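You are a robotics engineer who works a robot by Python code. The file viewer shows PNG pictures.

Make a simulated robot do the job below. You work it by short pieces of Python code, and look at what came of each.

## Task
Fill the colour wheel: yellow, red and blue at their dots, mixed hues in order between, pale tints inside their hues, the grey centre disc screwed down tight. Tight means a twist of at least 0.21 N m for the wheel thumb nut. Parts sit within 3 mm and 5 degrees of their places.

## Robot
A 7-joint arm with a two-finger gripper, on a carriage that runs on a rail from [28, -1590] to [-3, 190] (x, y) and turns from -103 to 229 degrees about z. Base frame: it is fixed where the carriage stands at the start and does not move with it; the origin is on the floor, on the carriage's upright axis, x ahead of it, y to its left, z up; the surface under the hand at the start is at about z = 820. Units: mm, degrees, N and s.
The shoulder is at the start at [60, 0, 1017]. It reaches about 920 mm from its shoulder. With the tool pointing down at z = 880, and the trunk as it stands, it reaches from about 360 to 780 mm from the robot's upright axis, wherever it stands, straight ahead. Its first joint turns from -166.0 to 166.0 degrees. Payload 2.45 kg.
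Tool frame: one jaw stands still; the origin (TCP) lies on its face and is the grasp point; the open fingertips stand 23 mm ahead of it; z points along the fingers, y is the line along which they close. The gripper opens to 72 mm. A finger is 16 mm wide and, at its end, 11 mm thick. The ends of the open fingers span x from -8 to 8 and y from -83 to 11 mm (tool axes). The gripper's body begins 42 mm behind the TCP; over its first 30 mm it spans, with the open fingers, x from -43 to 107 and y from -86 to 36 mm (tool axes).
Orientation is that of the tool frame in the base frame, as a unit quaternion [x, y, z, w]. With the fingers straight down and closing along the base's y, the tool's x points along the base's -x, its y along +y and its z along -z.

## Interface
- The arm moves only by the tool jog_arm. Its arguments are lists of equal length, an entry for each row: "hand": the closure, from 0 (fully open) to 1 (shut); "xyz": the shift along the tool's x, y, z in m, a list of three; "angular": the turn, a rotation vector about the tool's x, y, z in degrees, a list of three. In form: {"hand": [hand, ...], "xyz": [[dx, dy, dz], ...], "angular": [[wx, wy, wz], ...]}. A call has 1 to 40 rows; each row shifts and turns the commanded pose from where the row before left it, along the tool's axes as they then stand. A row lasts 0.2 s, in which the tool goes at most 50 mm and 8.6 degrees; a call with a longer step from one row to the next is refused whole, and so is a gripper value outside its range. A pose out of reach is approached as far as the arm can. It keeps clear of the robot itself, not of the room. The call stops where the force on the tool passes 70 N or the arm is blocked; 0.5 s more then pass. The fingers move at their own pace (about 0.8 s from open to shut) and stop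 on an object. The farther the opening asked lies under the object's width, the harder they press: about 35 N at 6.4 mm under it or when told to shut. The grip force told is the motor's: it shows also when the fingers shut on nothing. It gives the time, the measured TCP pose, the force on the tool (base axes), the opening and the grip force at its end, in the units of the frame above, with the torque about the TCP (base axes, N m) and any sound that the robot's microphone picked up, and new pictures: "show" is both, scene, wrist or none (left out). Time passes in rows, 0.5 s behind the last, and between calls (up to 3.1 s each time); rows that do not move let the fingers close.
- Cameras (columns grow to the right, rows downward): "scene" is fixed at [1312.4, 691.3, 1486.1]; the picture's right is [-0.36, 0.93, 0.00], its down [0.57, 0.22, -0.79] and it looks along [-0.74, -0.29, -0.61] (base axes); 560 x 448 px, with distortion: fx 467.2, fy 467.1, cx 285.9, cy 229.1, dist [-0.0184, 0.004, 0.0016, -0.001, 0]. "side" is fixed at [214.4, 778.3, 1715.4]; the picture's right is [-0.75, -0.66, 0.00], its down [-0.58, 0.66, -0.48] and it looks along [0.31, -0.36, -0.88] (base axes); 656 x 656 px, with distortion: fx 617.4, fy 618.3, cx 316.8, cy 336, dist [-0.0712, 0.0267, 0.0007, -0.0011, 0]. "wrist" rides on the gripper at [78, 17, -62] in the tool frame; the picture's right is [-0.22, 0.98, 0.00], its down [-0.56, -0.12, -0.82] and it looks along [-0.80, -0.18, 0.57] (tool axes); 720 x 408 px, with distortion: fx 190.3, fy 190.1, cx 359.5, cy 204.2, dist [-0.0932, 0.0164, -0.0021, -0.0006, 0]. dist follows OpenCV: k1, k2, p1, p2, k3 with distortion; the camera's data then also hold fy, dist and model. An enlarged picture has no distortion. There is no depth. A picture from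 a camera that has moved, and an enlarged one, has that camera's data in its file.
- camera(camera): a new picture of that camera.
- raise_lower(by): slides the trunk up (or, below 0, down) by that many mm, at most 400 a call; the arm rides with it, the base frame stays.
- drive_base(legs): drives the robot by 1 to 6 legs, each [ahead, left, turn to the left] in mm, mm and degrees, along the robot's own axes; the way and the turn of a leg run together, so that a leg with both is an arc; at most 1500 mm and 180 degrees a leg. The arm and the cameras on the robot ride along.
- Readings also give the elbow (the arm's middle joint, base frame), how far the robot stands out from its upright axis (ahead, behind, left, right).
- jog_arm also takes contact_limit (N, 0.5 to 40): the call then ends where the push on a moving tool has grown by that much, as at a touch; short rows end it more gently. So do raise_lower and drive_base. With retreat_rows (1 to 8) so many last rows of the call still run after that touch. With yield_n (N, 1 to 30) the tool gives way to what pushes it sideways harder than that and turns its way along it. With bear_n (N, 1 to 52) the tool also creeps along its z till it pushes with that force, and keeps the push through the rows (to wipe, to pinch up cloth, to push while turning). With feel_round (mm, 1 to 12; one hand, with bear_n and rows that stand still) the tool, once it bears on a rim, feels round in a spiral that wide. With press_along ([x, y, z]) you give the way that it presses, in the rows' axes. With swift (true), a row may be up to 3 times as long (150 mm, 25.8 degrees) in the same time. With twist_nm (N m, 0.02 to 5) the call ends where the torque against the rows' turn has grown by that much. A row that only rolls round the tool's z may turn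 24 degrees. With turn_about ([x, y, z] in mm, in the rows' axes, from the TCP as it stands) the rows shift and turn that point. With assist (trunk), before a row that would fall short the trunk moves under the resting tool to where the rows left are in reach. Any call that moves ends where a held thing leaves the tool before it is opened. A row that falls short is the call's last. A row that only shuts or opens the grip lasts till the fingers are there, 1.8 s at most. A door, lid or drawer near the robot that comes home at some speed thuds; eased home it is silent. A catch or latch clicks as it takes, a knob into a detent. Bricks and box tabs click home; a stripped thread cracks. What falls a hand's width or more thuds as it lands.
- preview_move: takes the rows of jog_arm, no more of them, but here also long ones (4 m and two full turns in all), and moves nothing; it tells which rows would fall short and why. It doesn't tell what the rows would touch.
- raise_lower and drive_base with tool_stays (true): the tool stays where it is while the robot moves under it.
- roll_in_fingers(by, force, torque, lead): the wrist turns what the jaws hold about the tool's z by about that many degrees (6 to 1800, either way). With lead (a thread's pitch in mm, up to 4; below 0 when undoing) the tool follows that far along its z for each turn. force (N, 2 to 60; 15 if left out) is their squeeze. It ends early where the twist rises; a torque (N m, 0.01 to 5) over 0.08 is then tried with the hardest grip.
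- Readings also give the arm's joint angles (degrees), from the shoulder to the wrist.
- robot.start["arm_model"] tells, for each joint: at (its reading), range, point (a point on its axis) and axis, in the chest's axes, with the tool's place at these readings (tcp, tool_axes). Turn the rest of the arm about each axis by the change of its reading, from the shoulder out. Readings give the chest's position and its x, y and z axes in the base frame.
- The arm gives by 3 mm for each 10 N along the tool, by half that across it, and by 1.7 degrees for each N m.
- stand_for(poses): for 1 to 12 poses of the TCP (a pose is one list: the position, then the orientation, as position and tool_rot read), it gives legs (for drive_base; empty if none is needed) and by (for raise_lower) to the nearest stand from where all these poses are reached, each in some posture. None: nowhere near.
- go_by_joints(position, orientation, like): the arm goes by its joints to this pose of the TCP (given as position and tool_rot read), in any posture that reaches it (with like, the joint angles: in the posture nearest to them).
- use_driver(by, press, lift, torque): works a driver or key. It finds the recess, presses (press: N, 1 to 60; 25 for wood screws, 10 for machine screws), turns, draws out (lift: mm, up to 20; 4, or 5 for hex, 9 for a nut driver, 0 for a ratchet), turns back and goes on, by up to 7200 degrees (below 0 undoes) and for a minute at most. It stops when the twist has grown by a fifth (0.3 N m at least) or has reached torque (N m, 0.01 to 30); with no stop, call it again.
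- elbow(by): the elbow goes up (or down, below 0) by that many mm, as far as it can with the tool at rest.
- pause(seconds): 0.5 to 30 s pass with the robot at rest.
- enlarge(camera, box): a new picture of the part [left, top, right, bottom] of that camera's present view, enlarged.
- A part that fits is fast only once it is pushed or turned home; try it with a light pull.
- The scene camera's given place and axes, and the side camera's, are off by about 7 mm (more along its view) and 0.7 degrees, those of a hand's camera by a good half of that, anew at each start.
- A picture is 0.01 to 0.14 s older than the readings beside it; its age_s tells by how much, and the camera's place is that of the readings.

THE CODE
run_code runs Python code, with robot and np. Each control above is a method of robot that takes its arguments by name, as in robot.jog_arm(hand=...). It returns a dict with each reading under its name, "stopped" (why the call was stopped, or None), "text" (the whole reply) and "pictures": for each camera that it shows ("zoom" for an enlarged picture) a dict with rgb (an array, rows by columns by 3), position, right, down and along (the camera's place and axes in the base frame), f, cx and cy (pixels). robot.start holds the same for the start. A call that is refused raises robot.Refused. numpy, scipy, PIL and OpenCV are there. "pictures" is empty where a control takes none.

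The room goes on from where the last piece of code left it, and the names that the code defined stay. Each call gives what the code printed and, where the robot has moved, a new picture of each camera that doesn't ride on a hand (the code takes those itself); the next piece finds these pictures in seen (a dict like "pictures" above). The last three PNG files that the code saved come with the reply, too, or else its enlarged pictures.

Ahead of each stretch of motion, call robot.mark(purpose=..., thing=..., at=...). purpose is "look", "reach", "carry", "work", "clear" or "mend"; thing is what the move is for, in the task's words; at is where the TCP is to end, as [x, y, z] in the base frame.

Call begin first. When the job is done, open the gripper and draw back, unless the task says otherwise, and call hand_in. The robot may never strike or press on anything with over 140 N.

Request:
begin()

```text
The code runs in /workdir/runs/start0.
time_s: 0.0
position: [291.5, 225.9, 1107.8]
tool_rot: [-0.001, 1.0, 0.0, 0.0]
contact_force: [-0.1, 0.0, -0.1]
torque: [0.0, 0.01, -0.01]
width: 72.1
finger_force: 0.1
joint angles: [-38.1, -1.7, 6.2, 122.9, -18.8, 69.1, 25.2]
elbow: [76.3, 18.3, 1423.9]
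trunk travel left (down, up): [-500.0, 90.0]
robot x, y, heading: [0.1, 1.9, 0.1]
stands out: [350.0, 228.0, 402.0, 1802.0]
chest position: [0.5, -0.3, 1017.2]
chest axes: [[1.0, 0.0, 0.0], [0.0, 1.0, 0.0], [0.0, 0.0, 1.0]]
at 0 s; pictures: scene, side
```

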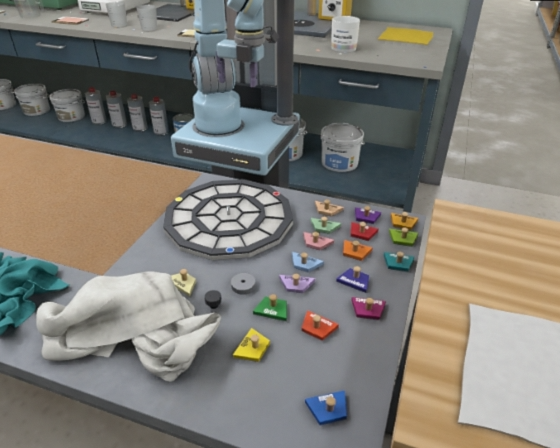

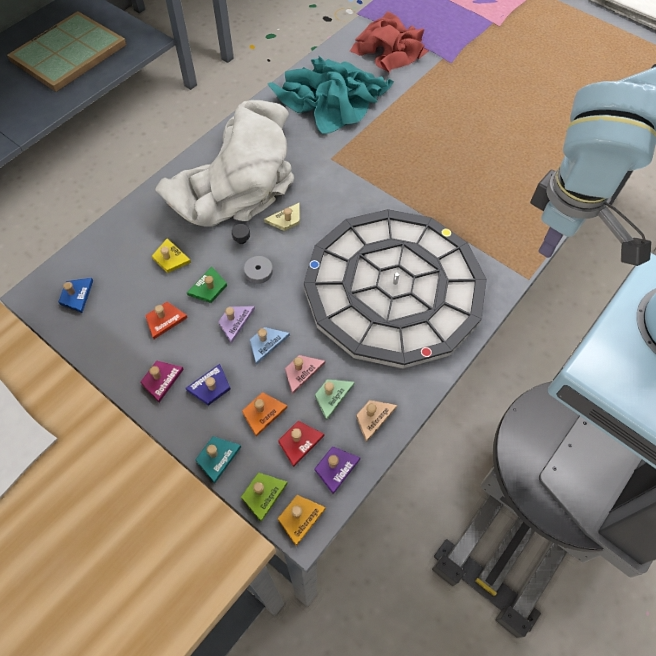

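```python
print(robot.start.keys())
for k,v in robot.start.items():
    if k not in ('pictures','text'): print(k, v)
for n,p in robot.start['pictures'].items():
    print(n, {k:v for k,v in p.items() if k!='rgb'})
from PIL import Image
z=robot.enlarge(camera='side', box=[295,190,495,390])
print(z['text'])
print({k:v for k,v in z['pictures']['zoom'].items() if k!='rgb'}, z['pictures']['zoom']['rgb'].shape)
w=robot.camera(camera='wrist')
print(w['text'])
Image.fromarray(z['pictures']['zoom']['rgb']).save('a.png')
Image.fromarray(w['pictures']['wrist']['rgb']).save('b.png')
```

```text
dict_keys(['stopped', 'text', 'time_s', 'position', 'tool_rot', 'contact_force', 'torque', 'width', 'finger_force', 'joint angles', 'elbow', 'trunk travel left (down, up)', 'robot x, y, heading', 'stands out', 'chest position', 'chest axes', 'pictures', 'arm_model'])
stopped None
time_s 0.0
position [291.5, 225.9, 1107.8]
tool_rot [-0.001, 1.0, 0.0, 0.0]
contact_force [-0.1, 0.0, -0.1]
torque [0.0, 0.01, -0.01]
width 72.1
finger_force 0.1
joint angles [-38.1, -1.7, 6.2, 122.9, -18.8, 69.1, 25.2]
elbow [76.3, 18.3, 1423.9]
trunk travel left (down, up) [-500.0, 90.0]
robot x, y, heading [0.1, 1.9, 0.1]
stands out [350.0, 228.0, 402.0, 1802.0]
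chest position [0.5, -0.3, 1017.2]
chest axes [[1.0, 0.0, 0.0], [0.0, 1.0, 0.0], [0.0, 0.0, 1.0]]
arm_model {'at': [-38.14, -1.74, 6.21, 122.89, -18.79, 69.12, 25.23], 'range': [[-164.0, 164.0], [-84.0, 118.0], [-147.0, 147.0], [2.0, 147.0], [-164.0, 164.0], [-164.0, 164.0], [-172.0, 172.0]], 'point': [[60.0, 0.0, -168.4], [60.0, 0.0, 0.0], [57.1, -2.3, 121.7], [77.7, 19.2, 406.8], [155.4, 95.0, 385.9], [290.5, 226.6, 271.9], [290.5, 226.6, 201.9]], 'axis': [[0.0, 0.0, -1.0], [-0.6176, 0.7865, 0.0], [-0.0239, -0.0187, 0.9995], [-0.699, 0.7151, -0.0033], [0.6131, 0.5969, -0.5175], [-0.3691, 0.7834, -0.5001], [-0.0001, 0.0, -1.0]], 'slides': [False, False, False, False, False, False, False], 'tcp': [290.5, 226.6, 90.3], 'tool_axes': [[-1.0, 0.0001, 0.0001], [0.0001, 1.0, 0.0], [-0.0001, 0.0, -1.0]]}
scene {'position': array([1312.4,  691.3, 1486.1]), 'right': array([-0.362 ,  0.9322,  0.    ]), 'down': array([ 0.5667,  0.2201, -0.794 ]), 'along': array([-0.7401, -0.2874, -0.608 ]), 'f': 467.2, 'cx': 285.9, 'cy': 229.1, 'fy': 467.1, 'dist': array([-0.0184,  0.004 ,  0.0016, -0.001 ,  0.    ]), 'model': 'radial', 'age_s': 0.082}
wrist {'position': array([ 213.1,  242.8, 1170.4]), 'right': array([ 2.183e-01,  9.759e-01, -7.000e-04]), 'down': array([ 0.5597, -0.1247,  0.8192]), 'along': array([ 0.7994, -0.1792, -0.5734]), 'f': 190.3, 'cx': 359.5, 'cy': 204.2, 'fy': 190.1, 'dist': array([-0.0932,  0.0164, -0.0021, -0.0006,  0.    ]), 'model': 'radial', 'age_s': 0.103}
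side {'position': array([ 214.4,  778.3, 1715.4]), 'right': array([-0.7547, -0.6561,  0.    ]), 'down': array([-0.5759,  0.6624, -0.4791]), 'along': array([ 0.3143, -0.3616, -0.8777]), 'f': 617.4, 'cx': 316.8, 'cy': 336.0, 'fy': 618.3, 'dist': array([-0.0712,  0.0267,  0.0007, -0.0011,  0.    ]), 'model': 'radial', 'age_s': 0.092}
3.25 times; it has an f, cx and cy of its own
{'position': array([ 214.4,  778.3, 1715.4]), 'right': array([-0.7547, -0.6561,  0.    ]), 'down': array([-0.5759,  0.6624, -0.4791]), 'along': array([ 0.3143, -0.3616, -0.8777]), 'f': 2003.9, 'cx': 71.0, 'cy': 479.2, 'age_s': 0.092} (656, 656, 3)
taken
at 0 s; pictures: a.png, b.png
```

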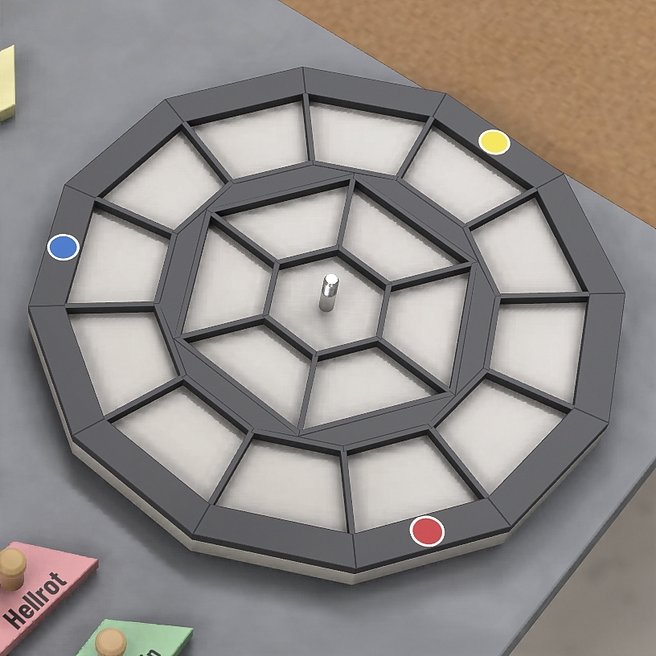

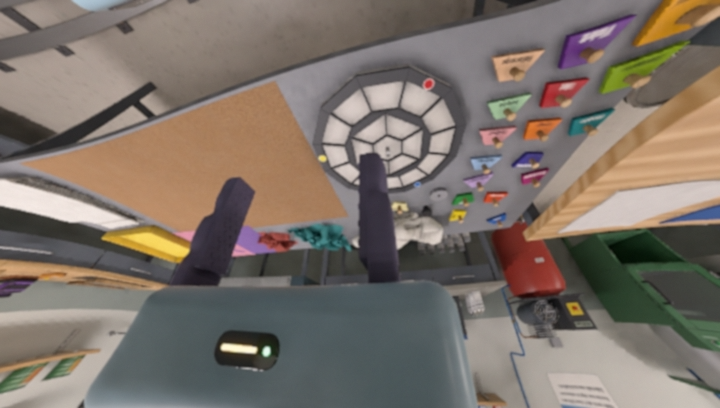

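```python
import pickle, cv2
Z={}
def zoom(name,cam,box):
    z=robot.enlarge(camera=cam, box=box)['pictures']['zoom']
    Z[name]=z
    Image.fromarray(z['rgb']).save(name+'.png')
    return z
Z['s_wheel']=z['pictures']['zoom']
zoom('s1','side',[130,185,310,365])
zoom('s2','side',[130,310,330,510])
zoom('s3','side',[235,350,415,550])
for k in Z: print(k,Z[k]['rgb'].shape,Z[k]['f'],Z[k]['cx'],Z[k]['cy'])
```

```text
s_wheel (656, 656, 3) 2003.9 71.0 479.2
s1 (656, 656, 3) 2227.9 680.4 550.3
s2 (656, 656, 3) 2004.8 612.6 85.4
s3 (656, 656, 3) 2007.4 300.4 -45.4
at 0 s; pictures: s1.png, s2.png, s3.png
```

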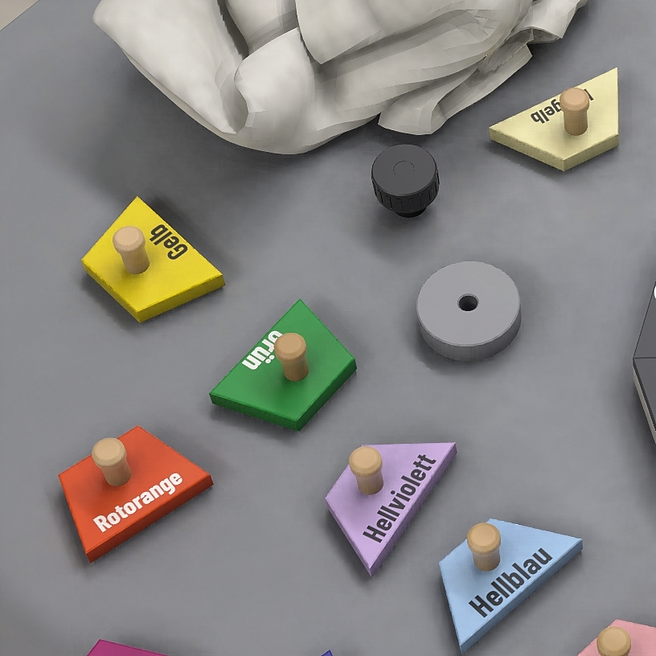

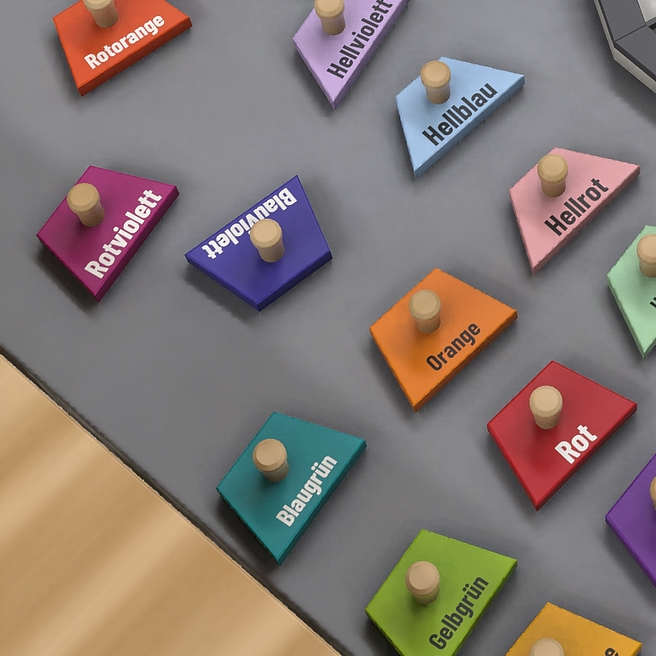

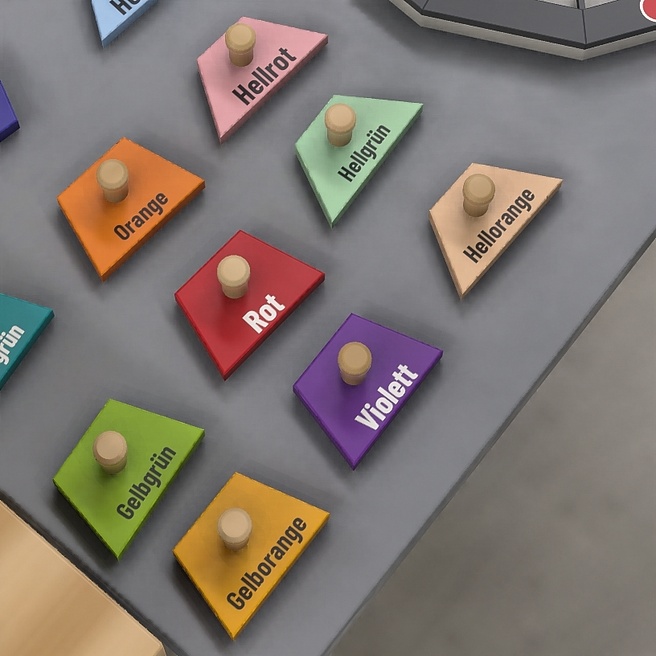

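```python
zoom('c_wheel','scene',[155,160,305,280])
zoom('c1','scene',[160,255,290,365])
zoom('c2','scene',[270,190,425,330])
for k in Z: print(k,Z[k]['rgb'].shape,Z[k]['f'],Z[k]['cx'],Z[k]['cy'])
```

```text
s_wheel (656, 656, 3) 2003.9 71.0 479.2
s1 (656, 656, 3) 2227.9 680.4 550.3
s2 (656, 656, 3) 2004.8 612.6 85.4
s3 (656, 656, 3) 2007.4 300.4 -45.4
c_wheel (445, 560, 3) 1731.1 487.3 256.7
c1 (445, 560, 3) 1890.2 526.4 -104.8
c2 (445, 560, 3) 1482.6 83.7 124.6
at 0 s; pictures: c_wheel.png, c1.png, c2.png
```

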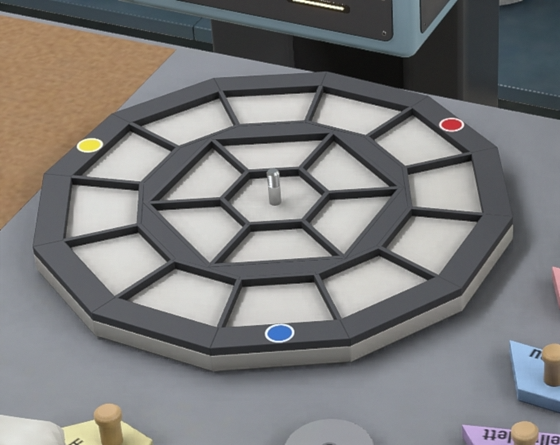

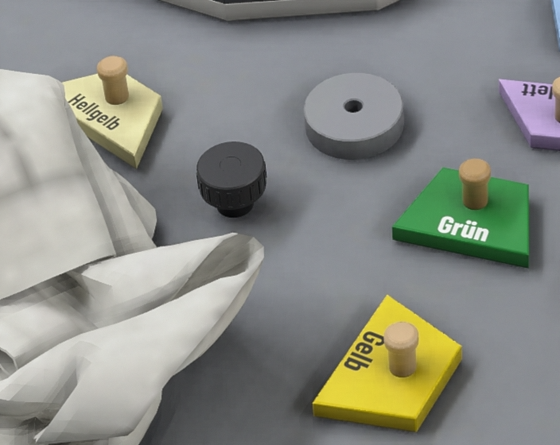

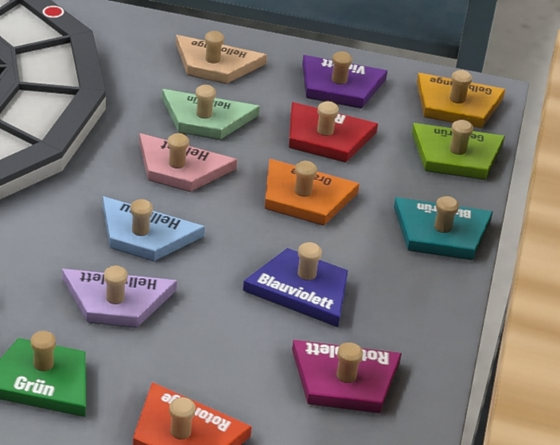

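```python
def ray(p,u,v):
    d=p['along']+p['right']*(u-p['cx'])/p['f']+p['down']*(v-p['cy'])/p['f']
    return np.array(p['position'],float), d/np.linalg.norm(d)
def onz(p,u,v,z):
    o,d=ray(p,u,v); return o+d*(z-o[2])/d[2]
def tri(*obs):
    A=np.zeros((3,3));b=np.zeros(3);R=[]
    for p,u,v in obs:
        o,d=ray(p,u,v);M=np.eye(3)-np.outer(d,d);A+=M;b+=M@o;R.append((o,M))
    x=np.linalg.solve(A,b)
    return x.round(1), round(float(np.linalg.norm(R[0][1]@(x-R[0][0]))*2),1)
print('yellow',tri((Z['s_wheel'],494,142),(Z['c_wheel'],89.5,145.5)))
print('blue',tri((Z['s_wheel'],63,247),(Z['c_wheel'],279.5,333)))
print('red',tri((Z['s_wheel'],427,531),(Z['c_wheel'],451,124.5)))
print('stud top',tri((Z['s_wheel'],331,279),(Z['c_wheel'],273,172)))
print('stud base',tri((Z['s_wheel'],327,307),(Z['c_wheel'],275,203)))
print('disc',tri((Z['s1'],468,302),(Z['c1'],353,105.5)))
print('nut',tri((Z['s1'],405,169),(Z['c1'],231,163)))
print('gelb knob',tri((Z['s1'],129,238),(Z['c1'],401,333)))
print('gruen knob',tri((Z['s1'],290,345),(Z['c1'],475,168)))
print('hellgelb knob',tri((Z['s1'],574,99),(Z['c1'],112,64)))
for a,b in [((137,196),(313,403)),((224,275),(388,295)),((139,310),(463,345)),((82,260),(416,418))]:
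    print('gelb corner',tri((Z['s1'],*a),(Z['c1'],*b)))
zoom('s_nut','side',[215,205,295,295])
zoom('c_nut','scene',[190,262,270,322])
zoom('s_hand','side',[500,150,656,290])
```

```text
yellow (array([496.7,  89.5, 827.4]), 12.0)
blue (array([629.9, 301.4, 829.8]), 13.3)
red (array([380.6, 309.1, 825.5]), 14.7)
stud top (array([502.9, 233.6, 845.8]), 12.3)
stud base (array([502. , 233. , 820.1]), 13.3)
disc (array([703.1, 367.8, 824.4]), 13.6)
nut (array([773.5, 337.9, 839.8]), 12.5)
gelb knob (array([840.8, 457.4, 845.2]), 13.9)
gruen knob (array([738.3, 449.2, 844. ]), 14.1)
hellgelb knob (array([738.1, 252.5, 844. ]), 12.7)
gelb corner (array([872.7, 429.6, 823.6]), 13.5)
gelb corner (array([805.8, 433.8, 821.7]), 13.3)
gelb corner (array([820.4, 476.3, 823.1]), 12.3)
gelb corner (array([863.8, 473.7, 823.5]), 14.0)
at 0 s; pictures: s_nut.png, c_nut.png, s_hand.png
```

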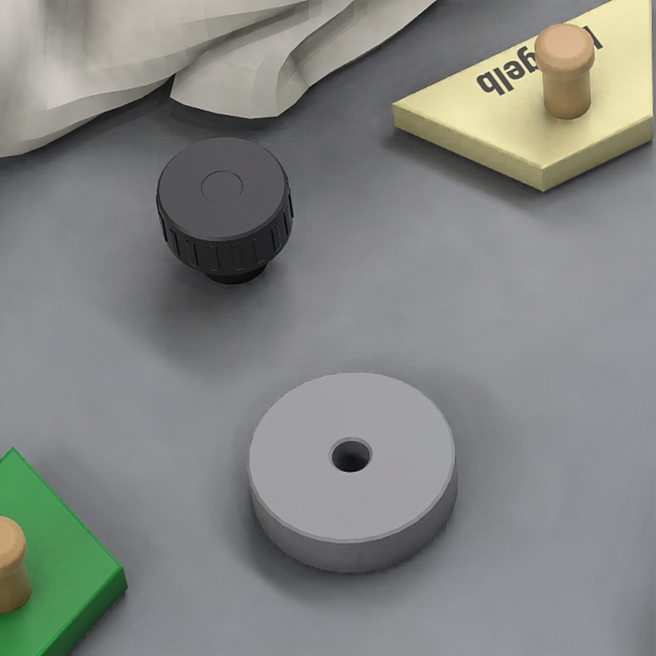

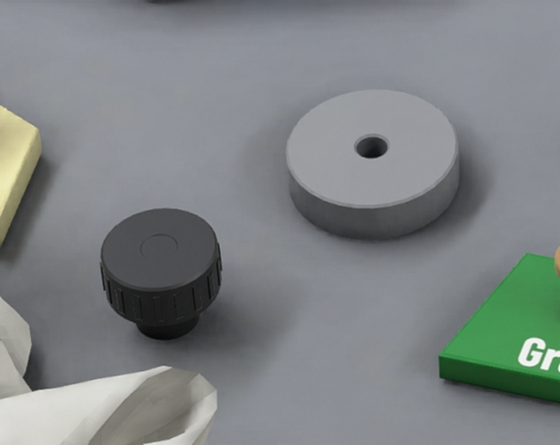

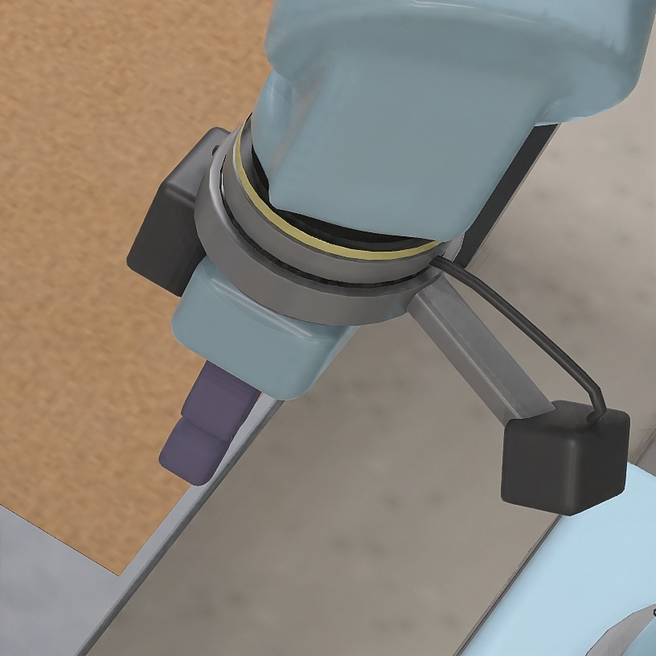

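```python
side_c={'Blau':(75,294),'Gelb':(170,255),'Hellgelb':(284,216),'nut':(241,233),'disc':(258,268),'Gruen':(207,285),'Rotorange':(166,319),'Hellviolett':(236,322),'Hellblau':(268,344),'Hellrot':(304,372),'Hellgruen':(334,398),'Hellorange':(376,418),'Rotviolett':(162,381),'Blauviolett':(209,384),'Orange':(264,412),'Rot':(301,441),'Violett':(337,469),'Blaugruen':(218,459),'Gelbgruen':(263,495),'Gelborange':(301,518)}
scene_c={'Blau':(329,406),'Gelb':(252,345),'Hellgelb':(182,281),'nut':(213,298),'disc':(243,283),'Gruen':(271,307),'Rotorange':(320,323),'Hellviolett':(296,282),'Hellblau':(307,260),'Hellrot':(318,239),'Hellgruen':(325,223),'Hellorange':(329,207),'Rotviolett':(368,306),'Blauviolett':(353,277),'Orange':(357,248),'Rot':(364,229),'Violett':(368,213),'Blaugruen':(399,260),'Gelbgruen':(404,235),'Gelborange':(405,219)}
def zq(name,cam,box):
    z=robot.enlarge(camera=cam, box=[int(b) for b in box])['pictures']['zoom']; Z[name]=z; return z
for n,(u,v) in side_c.items(): zq('S_'+n,'side',[u-45,v-45,u+45,v+45])
for n,(u,v) in scene_c.items(): zq('C_'+n,'scene',[u-40,v-32,u+40,v+32])
for i,(u,v) in enumerate([(350,250),(440,250),(350,325),(440,325),(396,283)]): zq('S_w%d'%i,'side',[u-54,v-54,u+54,v+54])
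for i,(u,v) in enumerate([(198,200),(262,200),(198,235),(262,235),(229,215)]): zq('C_w%d'%i,'scene',[u-45,v-36,u+45,v+36])
zq('W0_wheel','wrist',[300,55,480,200]); zq('W0_a','wrist',[460,10,660,170]); zq('W0_b','wrist',[380,140,560,250])
for k in ['S_Blau','C_Blau','S_w0','C_w0','W0_wheel','W0_a','W0_b']: print(k,Z[k]['rgb'].shape,Z[k]['f'],Z[k]['cx'],Z[k]['cy'])
def mont(keys,cols,size=None):
    ims=[Z[k]['rgb'] if isinstance(k,str) else k for k in keys]
    if size: ims=[cv2.resize(i,size,interpolation=cv2.INTER_AREA) for i in ims]
    while len(ims)%cols: ims.append(np.zeros_like(ims[0]))
    return np.vstack([np.hstack(ims[i:i+cols]) for i in range(0,len(ims),cols)])
Image.fromarray(mont(['S_w0','S_w1','S_w2','S_w3'],2)).save('a.png')
Image.fromarray(mont(['C_w0','C_w1','C_w2','C_w3'],2)).save('b.png')
Image.fromarray(Z['W0_wheel']['rgb']).save('c.png')
```

```text
S_Blau (656, 656, 3) 4357.6 2053.4 629.1
C_Blau (445, 560, 3) 3226.4 -19.3 -1000.9
S_w0 (656, 656, 3) 3728.0 126.0 849.1
C_w0 (445, 560, 3) 2881.9 822.6 402.9
W0_wheel (411, 720, 3) 493.6 270.7 422.3
W0_a (411, 720, 3) 419.1 -134.5 488.6
W0_b (411, 720, 3) 637.7 -49.5 238.0
at 0 s; pictures: a.png, b.png, c.png
```

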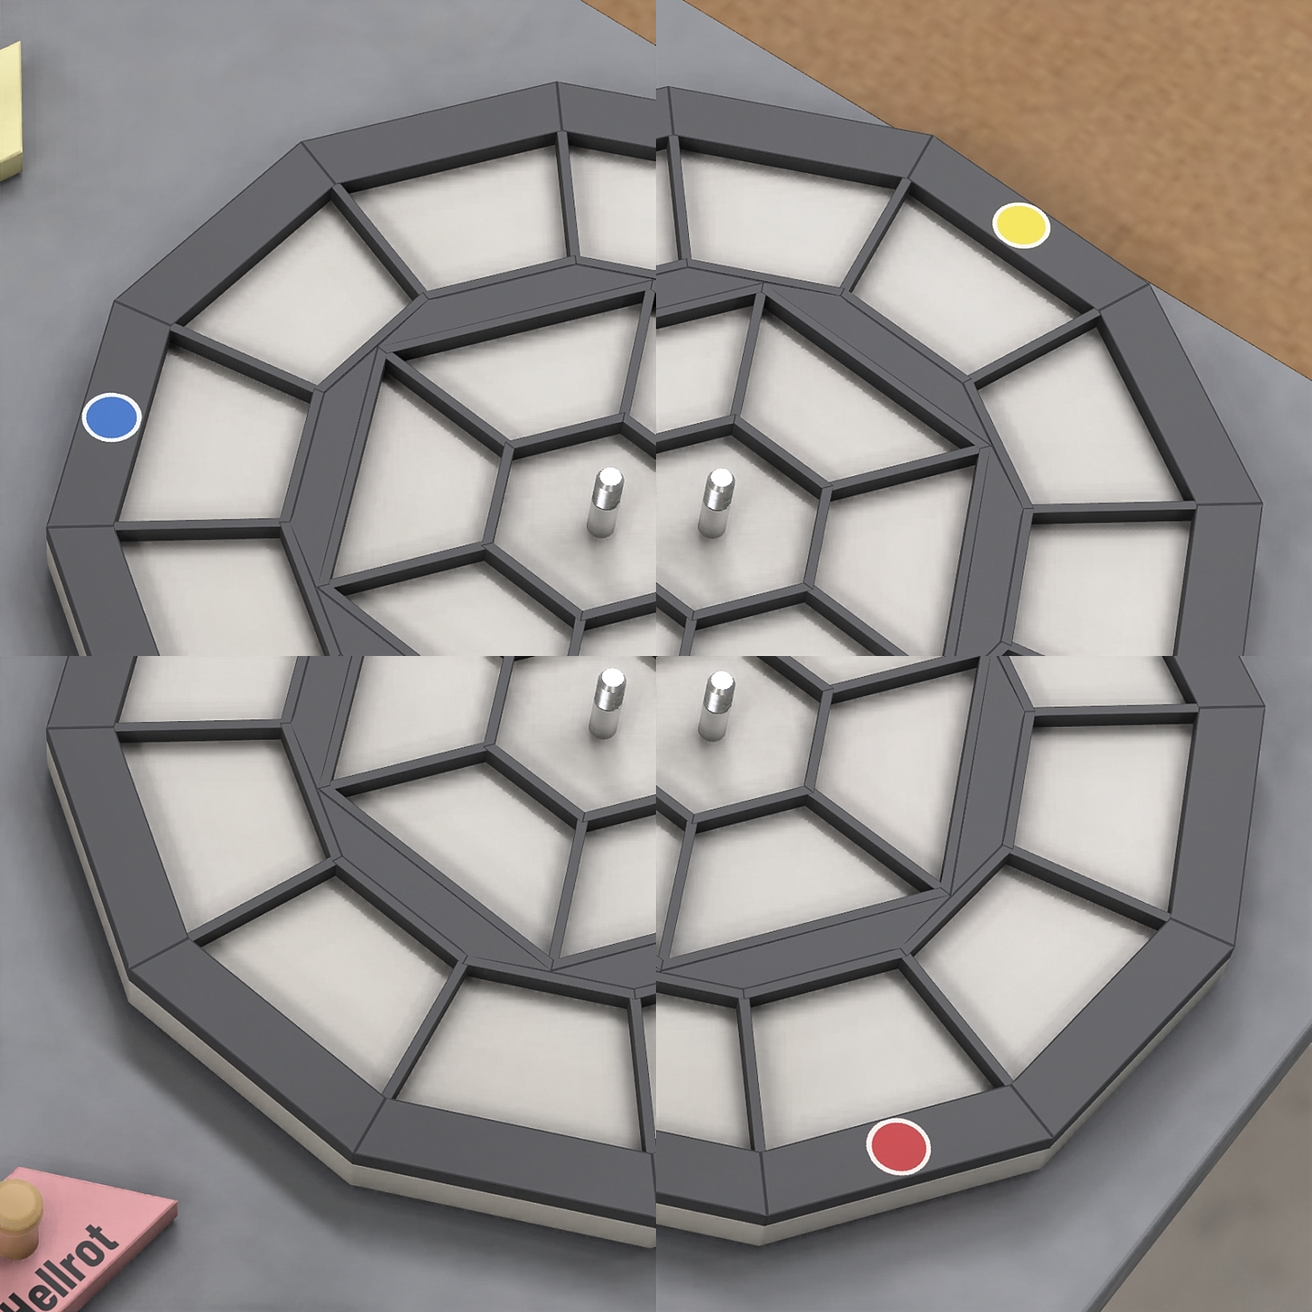

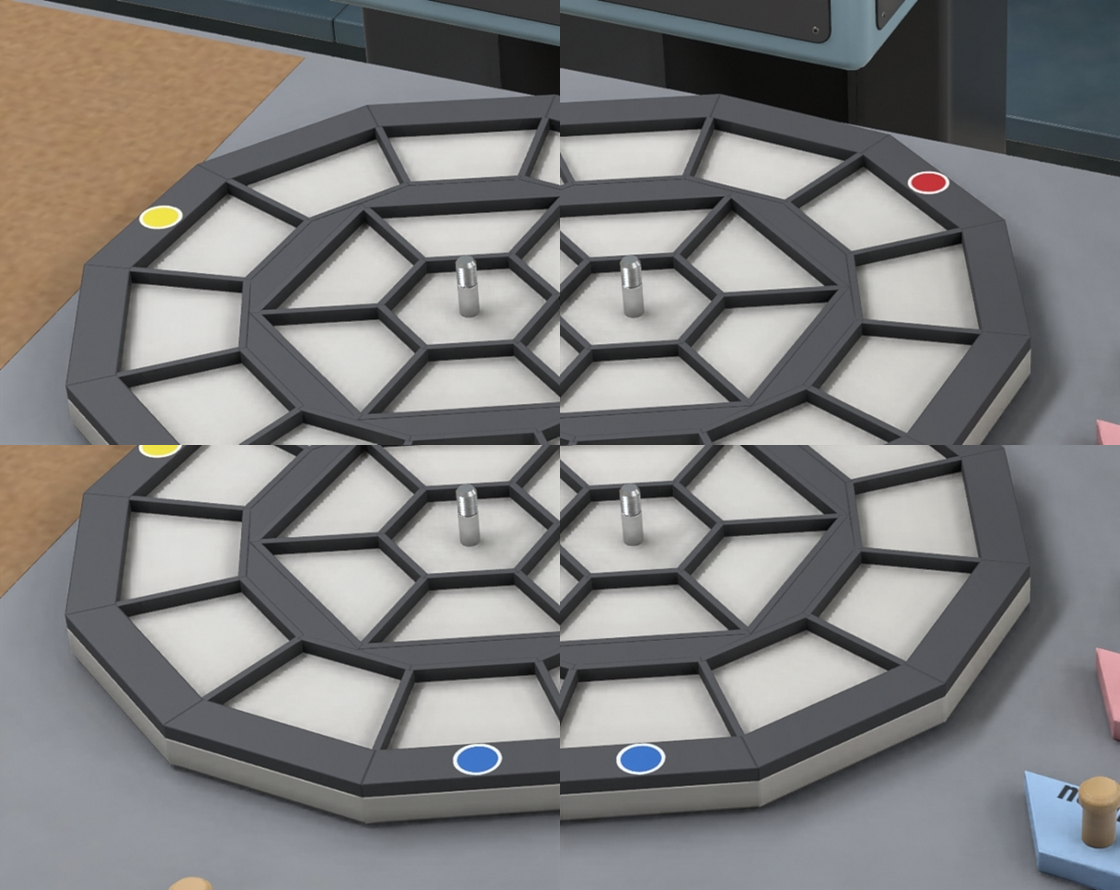

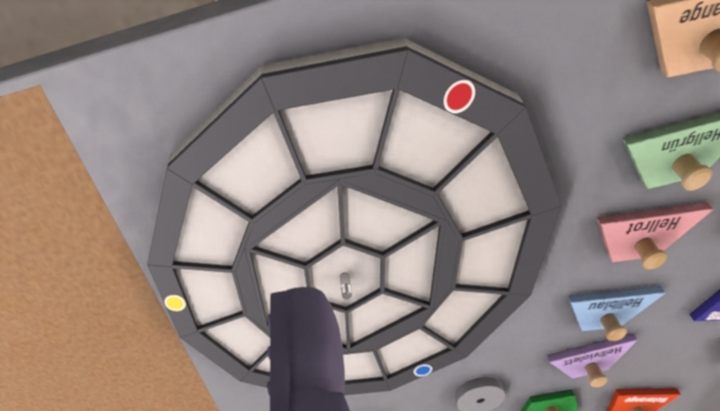

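```python
lib = r'''
import numpy as np, cv2
from scipy.spatial.transform import Rotation as Rot
from scipy.optimize import least_squares
from scipy.ndimage import map_coordinates, gaussian_filter
def cam_of(p,corr):
    R=np.array([p['right'],p['down'],p['along']],float)
    U,_,Vt=np.linalg.svd(R);R=U@Vt
    o=np.array(p['position'],float)
    if corr is not None:
        o=o+R.T@np.asarray(corr[:3]); R=Rot.from_rotvec(np.radians(corr[3:6])).as_matrix().T@R
    return o,R
def proj(p,corr,X):
    o,R=cam_of(p,corr); c=(np.atleast_2d(X)-o)@R.T
    x=c[:,0]/c[:,2];y=c[:,1]/c[:,2]
    if p.get('dist') is not None:
        k1,k2,p1,p2,k3=p['dist'];r2=x*x+y*y;s=1+k1*r2+k2*r2**2+k3*r2**3
        x,y=x*s+2*p1*x*y+p2*(r2+2*x*x),y*s+p1*(r2+2*y*y)+2*p2*x*y
    return np.stack([p['f']*x+p['cx'],p.get('fy',p['f'])*y+p['cy']],1)
def rayc(p,corr,u,v):
    o,R=cam_of(p,corr)
    if p.get('dist') is not None:
        K=np.array([[p['f'],0,p['cx']],[0,p.get('fy',p['f']),p['cy']],[0,0,1]])
        x,y=cv2.undistortPoints(np.array([[[u,v]]],float),K,np.array(p['dist'],float))[0,0]
    else: x,y=(u-p['cx'])/p['f'],(v-p['cy'])/p['f']
    d=R.T@np.array([x,y,1.]);return o,d/np.linalg.norm(d)
def onzc(p,corr,u,v,z):
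    o,d=rayc(p,corr,u,v);return o+d*(z-o[2])/d[2]
def rot2(a):
    a=np.radians(a);return np.array([[np.cos(a),-np.sin(a)],[np.sin(a),np.cos(a)]])
def trap(a1,a2,half,t):
    # trapezoid between apothems a1,a2 in a sector of +-half deg, sides set in by t ; CCW
    h=np.radians(half);w=lambda a:a*np.tan(h)-t/np.cos(h)
    return np.array([[a1,-w(a1)],[a2,-w(a2)],[a2,w(a2)],[a1,w(a1)]])
def smooth(p):
    if '_s' not in p: p['_s']=gaussian_filter(p['rgb'].astype(np.float32),(0.8,0.8,0))
    return p['_s']
def search(p,uv,n,rng,mode='abs',thr=6):
    im=smooth(p);s=np.arange(-rng-1,rng+1.01,0.5)
    P=uv[:,None,:]+n[:,None,:]*s[None,:,None]
    tt=np.stack([-n[:,1],n[:,0]],1)
    prof=0
    for k in (-1.5,0,1.5):
        Q=P+k*tt[:,None,:]
        prof=prof+np.stack([map_coordinates(im[...,c],[Q[...,1],Q[...,0]],order=1,mode='nearest') for c in range(3)],-1)/3
    g=(prof[:,2:]-prof[:,:-2]);s2=s[1:-1]
    if mode=='abs': G=np.linalg.norm(g,axis=-1)
    elif mode=='down': G=-g.sum(-1)/1.732
    elif mode=='up': G=g.sum(-1)/1.732
    else: G=mode(prof)
    Gw=G*(1-0.3*(s2/rng)**2)
    i=np.argmax(Gw[:,1:-1],1)+1;r=np.arange(len(uv))
    a,b,c=G[r,i-1],G[r,i],G[r,i+1]
    den=a-2*b+c;off=np.where(den<-1e-6,0.5*(a-c)/np.minimum(den,-1e-6),0).clip(-1,1)
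    d=s2[i]+off*0.5
    H,W=im.shape[:2];m=3
    ok=(b>thr)&(b>=a)&(b>=c)&(P[...,0].min(1)>m)&(P[...,0].max(1)<W-m)&(P[...,1].min(1)>m)&(P[...,1].max(1)<H-m)
    return uv+n*d[:,None],ok
'''
open('lib.py','w').write(lib); exec(lib)
# wheel: w = cx,cy,th,ztop,h,a1,a2,b0,b1,b2,t,Ro
def wheel_polys(w):
    cx,cy,th,zt,h,a1,a2,b0,b1,b2,t,Ro=w[:12];P=[]
    for k in range(12): P.append(trap(a1,a2,15,t)@rot2(th+30*k).T+[cx,cy])
    for k in range(6): P.append(trap(b1,b2,30,t)@rot2(th+60*k).T+[cx,cy])
    P.append(np.array([rot2(th+30+60*k)@[b0/np.cos(np.pi/6),0] for k in range(6)])+[cx,cy])
    return P
def wheel_pts(w,o,ss=np.linspace(.25,.75,5),vis=None):
    A=[];B=[]
    for P in wheel_polys(w):
        A.append(P);B.append(np.roll(P,-1,0))
    A=np.vstack(A);B=np.vstack(B);T=B-A;N=np.stack([T[:,1],-T[:,0]],1);N/=np.linalg.norm(N,axis=1)[:,None]
    if vis is None: vis=((o[:2]-A)*N).sum(1)<0
    z=np.where(vis,w[3]-w[4],w[3])
    X=(A[:,None]+T[:,None]*ss[None,:,None]).reshape(-1,2)
    X=np.c_[X,np.repeat(z,len(ss))]
    return X,np.c_[np.repeat(T,len(ss),0),np.zeros(len(X))],np.c_[np.repeat(N,len(ss),0),np.zeros(len(X))],vis
def normals(p,corr,X,T,N):
    uv=proj(p,corr,X);Tn=T/np.linalg.norm(T,axis=1)[:,None]
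    t=proj(p,corr,X+Tn*.5)-uv;t/=np.linalg.norm(t,axis=1)[:,None];n=np.stack([t[:,1],-t[:,0]],1)
    sg=np.sign(((proj(p,corr,X+N*.5)-uv)*n).sum(1));return uv,n*sg[:,None]
zt=828
for k,(a,b) in {'side':('s_wheel',[(494,142),(63,247),(427,531)]),'scene':('c_wheel',[(89.5,145.5),(279.5,333),(451,124.5)]),'wrist':('W0_wheel',[(175,303),(422.5,370.5),(459.5,96)])}.items():
    Pp=np.array([onz(Z[a],*q,zt) for q in b]);c=Pp.mean(0);print(k,c.round(1),np.linalg.norm(Pp-c,axis=1).round(1),np.degrees(np.arctan2(*(Pp-c)[:,1::-1].T)).round(1))
Pp=np.array([onz(Z['s_wheel'],*q,zt) for q in [(494,142),(63,247),(427,531)]]);c=Pp.mean(0)
for q in [(116,527),(283,522),(318,389),(171,326),(47,527),(331,585),(385,356),(510,447),(485,544)]:
    x=onz(Z['S_w0'],*q,zt)-c; print(q,(rot2(-28)@x[:2]).round(1))
```

```text
side [501.  241.4 828. ] [144.1 144.2 144.2] [-92.4  27.5 147.6]
scene [499.3 225.5 828. ] [143.7 142.4 142. ] [-92.4  28.1 147.4]
wrist [497.4 244.2 828. ] [151.8 151.3 151.8] [-93.1  26.8 146.6]
(116, 527) [134.2  35.5]
(283, 522) [88.3 23.2]
(318, 389) [ 87.9 -24.4]
(171, 326) [134.5 -36.9]
(47, 527) [153.4  39.9]
(331, 585) [70.7 40.9]
(385, 356) [ 71.1 -40.4]
(510, 447) [ 29.8 -16.9]
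(485, 544) [30.9 17.6]
at 0 s; pictures: none, as the robot has not moved
```

```python
def camname(k): return {'S':'side','s':'side','C':'scene','c':'scene','W':'wrist'}[k[0]]
wkeys=['S_w0','S_w1','S_w2','S_w3','S_w4','C_w0','C_w1','C_w2','C_w3','C_w4','W0_wheel']
dots={'s_wheel':[(494,142),(63,247),(427,531)],'c_wheel':[(89.5,145.5),(279.5,333),(451,124.5)],'W0_wheel':[(175,303),(422.5,370.5),(459.5,96)]}
studs={'s_wheel':[(331,279),(327,306)],'c_wheel':[(273,172),(275,202)]}
sig={'side':np.array([5,5,10,.5,.5,.5]),'scene':np.array([5,5,10,.5,.5,.5]),'wrist':np.array([3,3,5,.3,.3,.3])}
def unp(x): return {'side':x[0:6],'scene':x[6:12],'wrist':x[12:18]},x[18:]
def dot_pts(w,rd): return np.array([np.r_[rot2(w[2]+a)@[rd,0]+w[:2],w[3]] for a in (-120,0,120)])
def r0(x):
    C,w=unp(x);r=[C[k]/sig[k] for k in C]
    for k,q in dots.items(): r.append(((proj(Z[k],C[camname(k)],dot_pts(w,w[4]))-q)/0.7).ravel())
    return np.concatenate(r)
s=least_squares(r0,np.r_[np.zeros(18),500,235,27.5,835,144]);C,w=unp(s.x);print({k:v.round(2) for k,v in C.items()},w.round(1),s.cost)
sc=w[4]/144.1
x=np.r_[s.x[:18],w[:4],5,88.5*sc,134*sc,29*sc,32*sc,70*sc,1.5,153*sc,w[4]]
def wheel_obs(k,C,w,rng):
    p=Z[k];c=C[camname(k)];o,_=cam_of(p,c)
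    X,T,N,vis=wheel_pts(w,o);uv,n=normals(p,c,X,T,N)
    q,ok=search(p,uv,n,rng,'down',thr=15)
    return dict(k=k,q=q,n=n,ok=ok,vis=vis)
def wheel_res(ob,C,w):
    p=Z[ob['k']];X=wheel_pts(w,None,vis=ob['vis'])[0][ob['ok']]
    return ((proj(p,C[camname(ob['k'])],X)-ob['q'][ob['ok']])*ob['n'][ob['ok']]).sum(1)
for rng in (9,6,4,3):
    C,w=unp(x);obs=[wheel_obs(k,C,w,rng if k[0]!='W' else max(3,rng*.5)) for k in wkeys]
    def r1(x):
        C,w=unp(x);r=[C[k]/sig[k] for k in C]
        for k,q in dots.items(): r.append(((proj(Z[k],C[camname(k)],dot_pts(w,w[12]))-q)/1.0).ravel())
        for ob in obs:
            e=wheel_res(ob,C,w); r.append(np.sign(e)*np.sqrt(2*(np.sqrt(1+(e/.7)**2)-1))*.5)
        r.append([w[11]-153])
        return np.concatenate(r)
    s=least_squares(r1,x);x=s.x;C,w=unp(x)
    print(rng,w.round(2),[ (int(o['ok'].sum()),round(float(np.median(abs(wheel_res(o,C,w)))),2)) for o in obs])
print({k:v.round(2) for k,v in C.items()})
print(np.sqrt(np.diag(np.linalg.inv(s.jac.T@s.jac))).round(2))
```

```text
{'side': array([ 1.76,  0.94, -8.18,  0.  ,  0.37,  0.39]), 'scene': array([ 2.04, -5.61, -5.72,  0.39,  0.97,  0.25]), 'wrist': array([-0.03, -0.83,  8.35, -0.06,  0.26, -0.12])} [487.7 244.3  27.1 842.5 143. ] 6.764577572108774
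9 [489.14 243.65  27.16 841.51   5.72  88.82 133.8   28.51  31.65  70.62
   1.54 153.   143.18] [(156, 0.21), (156, 0.13), (118, 0.11), (129, 0.15), (261, 0.1), (221, 0.32), (192, 0.12), (190, 0.2), (165, 0.11), (329, 0.09), (291, 0.24)]
6 [489.15 243.9   27.16 841.77   5.73  88.79 133.78  28.51  31.64  70.63
   1.53 153.   143.15] [(158, 0.18), (155, 0.12), (124, 0.1), (135, 0.13), (263, 0.1), (222, 0.27), (206, 0.11), (201, 0.22), (176, 0.11), (329, 0.08), (295, 0.23)]
4 [489.12 243.91  27.16 841.69   5.72  88.8  133.79  28.51  31.64  70.63
   1.54 153.   143.16] [(160, 0.18), (152, 0.13), (125, 0.1), (137, 0.13), (264, 0.1), (221, 0.25), (204, 0.1), (201, 0.21), (177, 0.11), (330, 0.07), (305, 0.23)]
3 [489.1  243.93  27.16 841.69   5.73  88.79 133.78  28.51  31.64  70.63
   1.54 153.   143.16] [(156, 0.18), (152, 0.13), (125, 0.1), (139, 0.13), (260, 0.1), (217, 0.24), (201, 0.1), (201, 0.2), (178, 0.11), (329, 0.07), (300, 0.22)]
{'side': array([ 1.74,  0.53, -8.  ,  0.02,  0.33,  0.32]), 'scene': array([ 1.16, -7.18, -8.46,  0.27,  0.98,  0.1 ]), 'wrist': array([ 0.4 , -1.45,  9.01, -0.26,  0.22, -0.19])}
[2.98 2.66 5.8  0.04 0.09 0.16 3.6  3.61 6.97 0.03 0.14 0.11 2.61 2.6
 3.55 0.13 0.17 0.14 3.13 2.55 0.18 3.44 0.08 0.58 0.87 0.19 0.21 0.46
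 0.03 1.   0.96]
at 0 s; pictures: none, as the robot has not moved
```

```python
X0=x.copy()
zq('W0_f1','wrist',[320,140,430,290]); zq('W0_f2','wrist',[160,160,280,300]); zq('C_f','scene',[215,30,290,100]); zq('S_f','side',[510,190,590,270])
zq('W0_t1','wrist',[335,145,415,195]); zq('W0_t2','wrist',[190,165,280,225])
st=robot.start
def pose(r): return np.array(r['position'],float),Rot.from_quat(r['tool_rot']).as_matrix()
def box_edges(lo,hi):
    import itertools
    V=np.array(list(itertools.product(*zip(lo,hi))),float)
    return [(V[i],V[j]) for i in range(8) for j in range(i) if (V[i]!=V[j]).sum()==1]
def draw(im,p,c,segs,col=(255,0,0)):
    for a,b in segs:
        L=np.linspace(a,b,8);uv=proj(p,c,L)
        if np.abs(uv).max()<1e5: cv2.polylines(im,[np.round(uv*16).astype(np.int32)],False,col,1,cv2.LINE_AA,4)
    return im
def finger_segs(r,width=None):
    t,R=pose(r);wd=r['width'] if width is None else width
    return [(t+R@a,t+R@b) for a,b in box_edges([-8,0,-20],[8,11,23])+box_edges([-8,-wd-11,-20],[8,-wd,23])]
C,w=unp(X0)
ims=[]
for k in ['W0_f1','W0_f2','W0_t1','W0_t2']:
    im=Z[k]['rgb'].copy();draw(im,Z[k],None,finger_segs(st));draw(im,Z[k],C['wrist'],finger_segs(st),(0,255,0));ims.append(im)
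Image.fromarray(mont(ims,2)).save('a.png')
for k,f in [('C_f','b.png'),('S_f','c.png')]:
    im=Z[k]['rgb'].copy();draw(im,Z[k],None,finger_segs(st));draw(im,Z[k],C[camname(k)],finger_segs(st),(0,255,0));Image.fromarray(im).save(f)
```

```text
at 0 s; pictures: a.png, b.png, c.png
```

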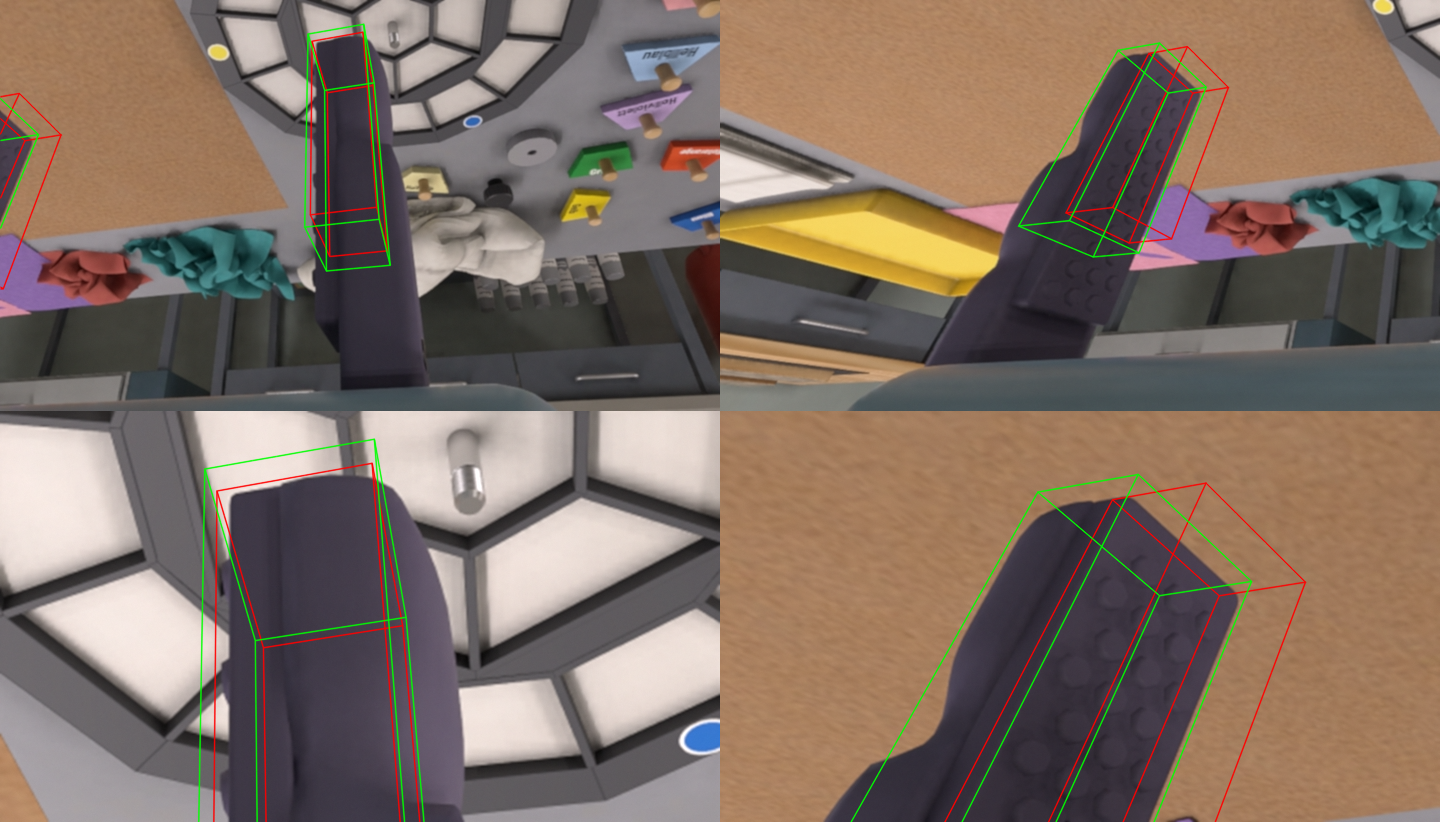

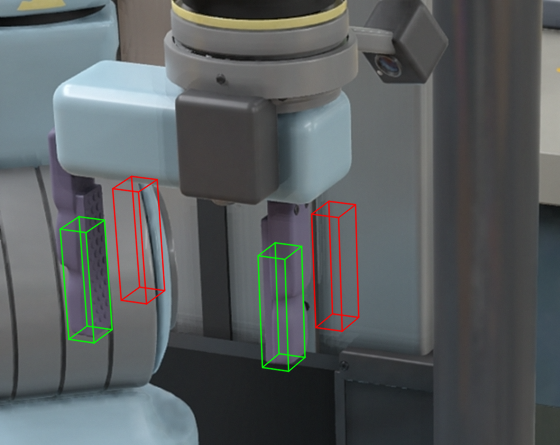

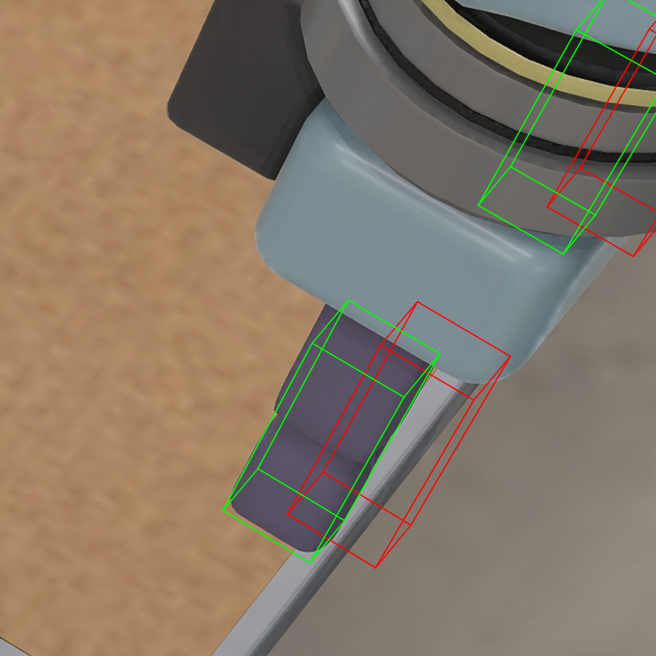

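```python
Image.fromarray(mont(['S_Blau','S_Gelb','S_Hellgelb','S_Hellblau'],2)).save('a.png')
Image.fromarray(mont(['C_Blau','C_Gelb','C_Hellgelb','C_Gruen','C_Rotorange','C_nut'],3)).save('b.png')
init={'Gelb':('s1',[(137,196),(224,275),(82,260),(139,310)]),'Gruen':('s1',[(300,298),(211,393),(356,360),(297,417)]),
'Rotorange':('s1',[(88,552),(213,477),(58,476),(140,426)]),'Hellviolett':('s1',[(370,569),(456,442),(326,496),(362,445)]),
'Hellblau':('s2',[(415,172),(524,75),(396,96),(442,57)]),'Hellgelb':('s1',[(489,127),(617,67),(564,159),(618,134)]),
'Rotviolett':('s2',[(96,295),(178,186),(37,235),(90,166)]),'Blauviolett':('s2',[(185,256),(297,175),(257,304),(332,252)]),
'Orange':('s2',[(415,404),(517,311),(370,328),(437,268)]),'Hellrot':('s2',[(533,268),(640,165),(510,190),(554,148)]),
'Rot':('s2',[(537,505),(637,404),(487,425),(552,361)]),'Blaugruen':('s2',[(278,560),(366,439),(217,488),(274,411)]),
'Hellgruen':('s3',[(331,222),(423,103),(294,147),(334,95)]),'Hellorange':('s3',[(461,295),(562,179),(429,212),(472,163)]),
'Violett':('s3',[(353,466),(443,351),(293,387),(351,313)]),'Gelbgruen':('s3',[(118,556),(205,429),(53,480),(111,399)]),
'Gelborange':('s3',[(233,637),(329,513),(173,552),(237,472)])}
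def tric(C,*obs):
    A=np.zeros((3,3));b=np.zeros(3);R=[]
    for k,u,v in obs:
        o,d=rayc(Z[k],C[camname(k)],u,v);M=np.eye(3)-np.outer(d,d);A+=M;b+=M@o;R.append((o,M))
    x=np.linalg.solve(A,b)
    return x.round(1), round(float(np.linalg.norm(R[0][1]@(x-R[0][0]))*2),1)
for a,b in [((137,196),(313,403)),((224,275),(388,295)),((139,310),(463,345)),((82,260),(416,418))]:
    print('gelb corner',tric(C,('s1',*a),('c1',*b)))
print('knob',tric(C,('s1',129,238),('c1',401,333)),'disc',tric(C,('s_nut',351,454),('c_nut',372,146)),'nut',tric(C,('s_nut',222,187),('c_nut',159,247)),'stud',tric(C,('S_w0',611,477),('C_w0',465,261)))
for n,(k,q) in init.items():
    P=np.array([onzc(Z[k],C['side'],*a,835) for a in q])[:,:2]
    L=(P[0]+P[1])/2;S=(P[2]+P[3])/2
    print(n,((L+S)/2).round(1),np.degrees(np.arctan2(*(L-S)[::-1])).round(1),np.linalg.norm(P[0]-P[1]).round(1),np.linalg.norm(P[2]-P[3]).round(1),np.linalg.norm(L-S).round(1))
```

```text
gelb corner (array([861.1, 433.3, 831.9]), 0.3)
gelb corner (array([793.9, 438.5, 831. ]), 0.9)
gelb corner (array([809.2, 480.9, 832.3]), 2.3)
gelb corner (array([852.7, 477.6, 831.9]), 0.4)
knob (array([829.4, 461.5, 853.9]), 0.1) disc (array([690.2, 374.3, 835.5]), 0.5) nut (array([761. , 343.2, 849.5]), 0.2) stud (array([489.1, 243.7, 860.2]), 0.2)
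Gelb [827.1 458.2] -95.1 67.7 43.0 42.7
Gruen [728.8 455.7] 6.0 66.1 40.9 43.2
Rotorange [741.4 550.5] 170.1 65.8 44.1 43.8
Hellviolett [650.8 476.3] -168.1 76.0 31.1 37.9
Hellblau [582.6 472. ] 175.8 75.8 31.6 37.6
Hellgelb [726.5 258.4] -17.8 75.4 31.3 37.7
Rotviolett [664.3 629.6] -168.2 66.5 42.8 43.9
Blauviolett [592.6 586.5] -8.8 66.7 43.3 43.6
Orange [502.9 564.6] 176.6 65.5 43.3 43.1
Hellrot [504.8 473.1] 177.6 75.7 31.4 37.3
Rot [429.  563.7] 177.7 66.1 43.1 43.3
Blaugruen [506.3 661.7] -171.6 66.7 43.2 43.6
Hellgruen [441.1 474.1] -174.4 76.0 33.5 36.9
Hellorange [369.5 460.2] 179.4 76.3 32.7 37.1
Violett [361.5 559. ] -177.5 66.8 43.6 43.3
Gelbgruen [416.4 657.7] -172.0 66.3 43.4 43.1
Gelborange [353.5 648. ] -177.9 66.4 44.0 42.8
at 0 s; pictures: a.png, b.png
```

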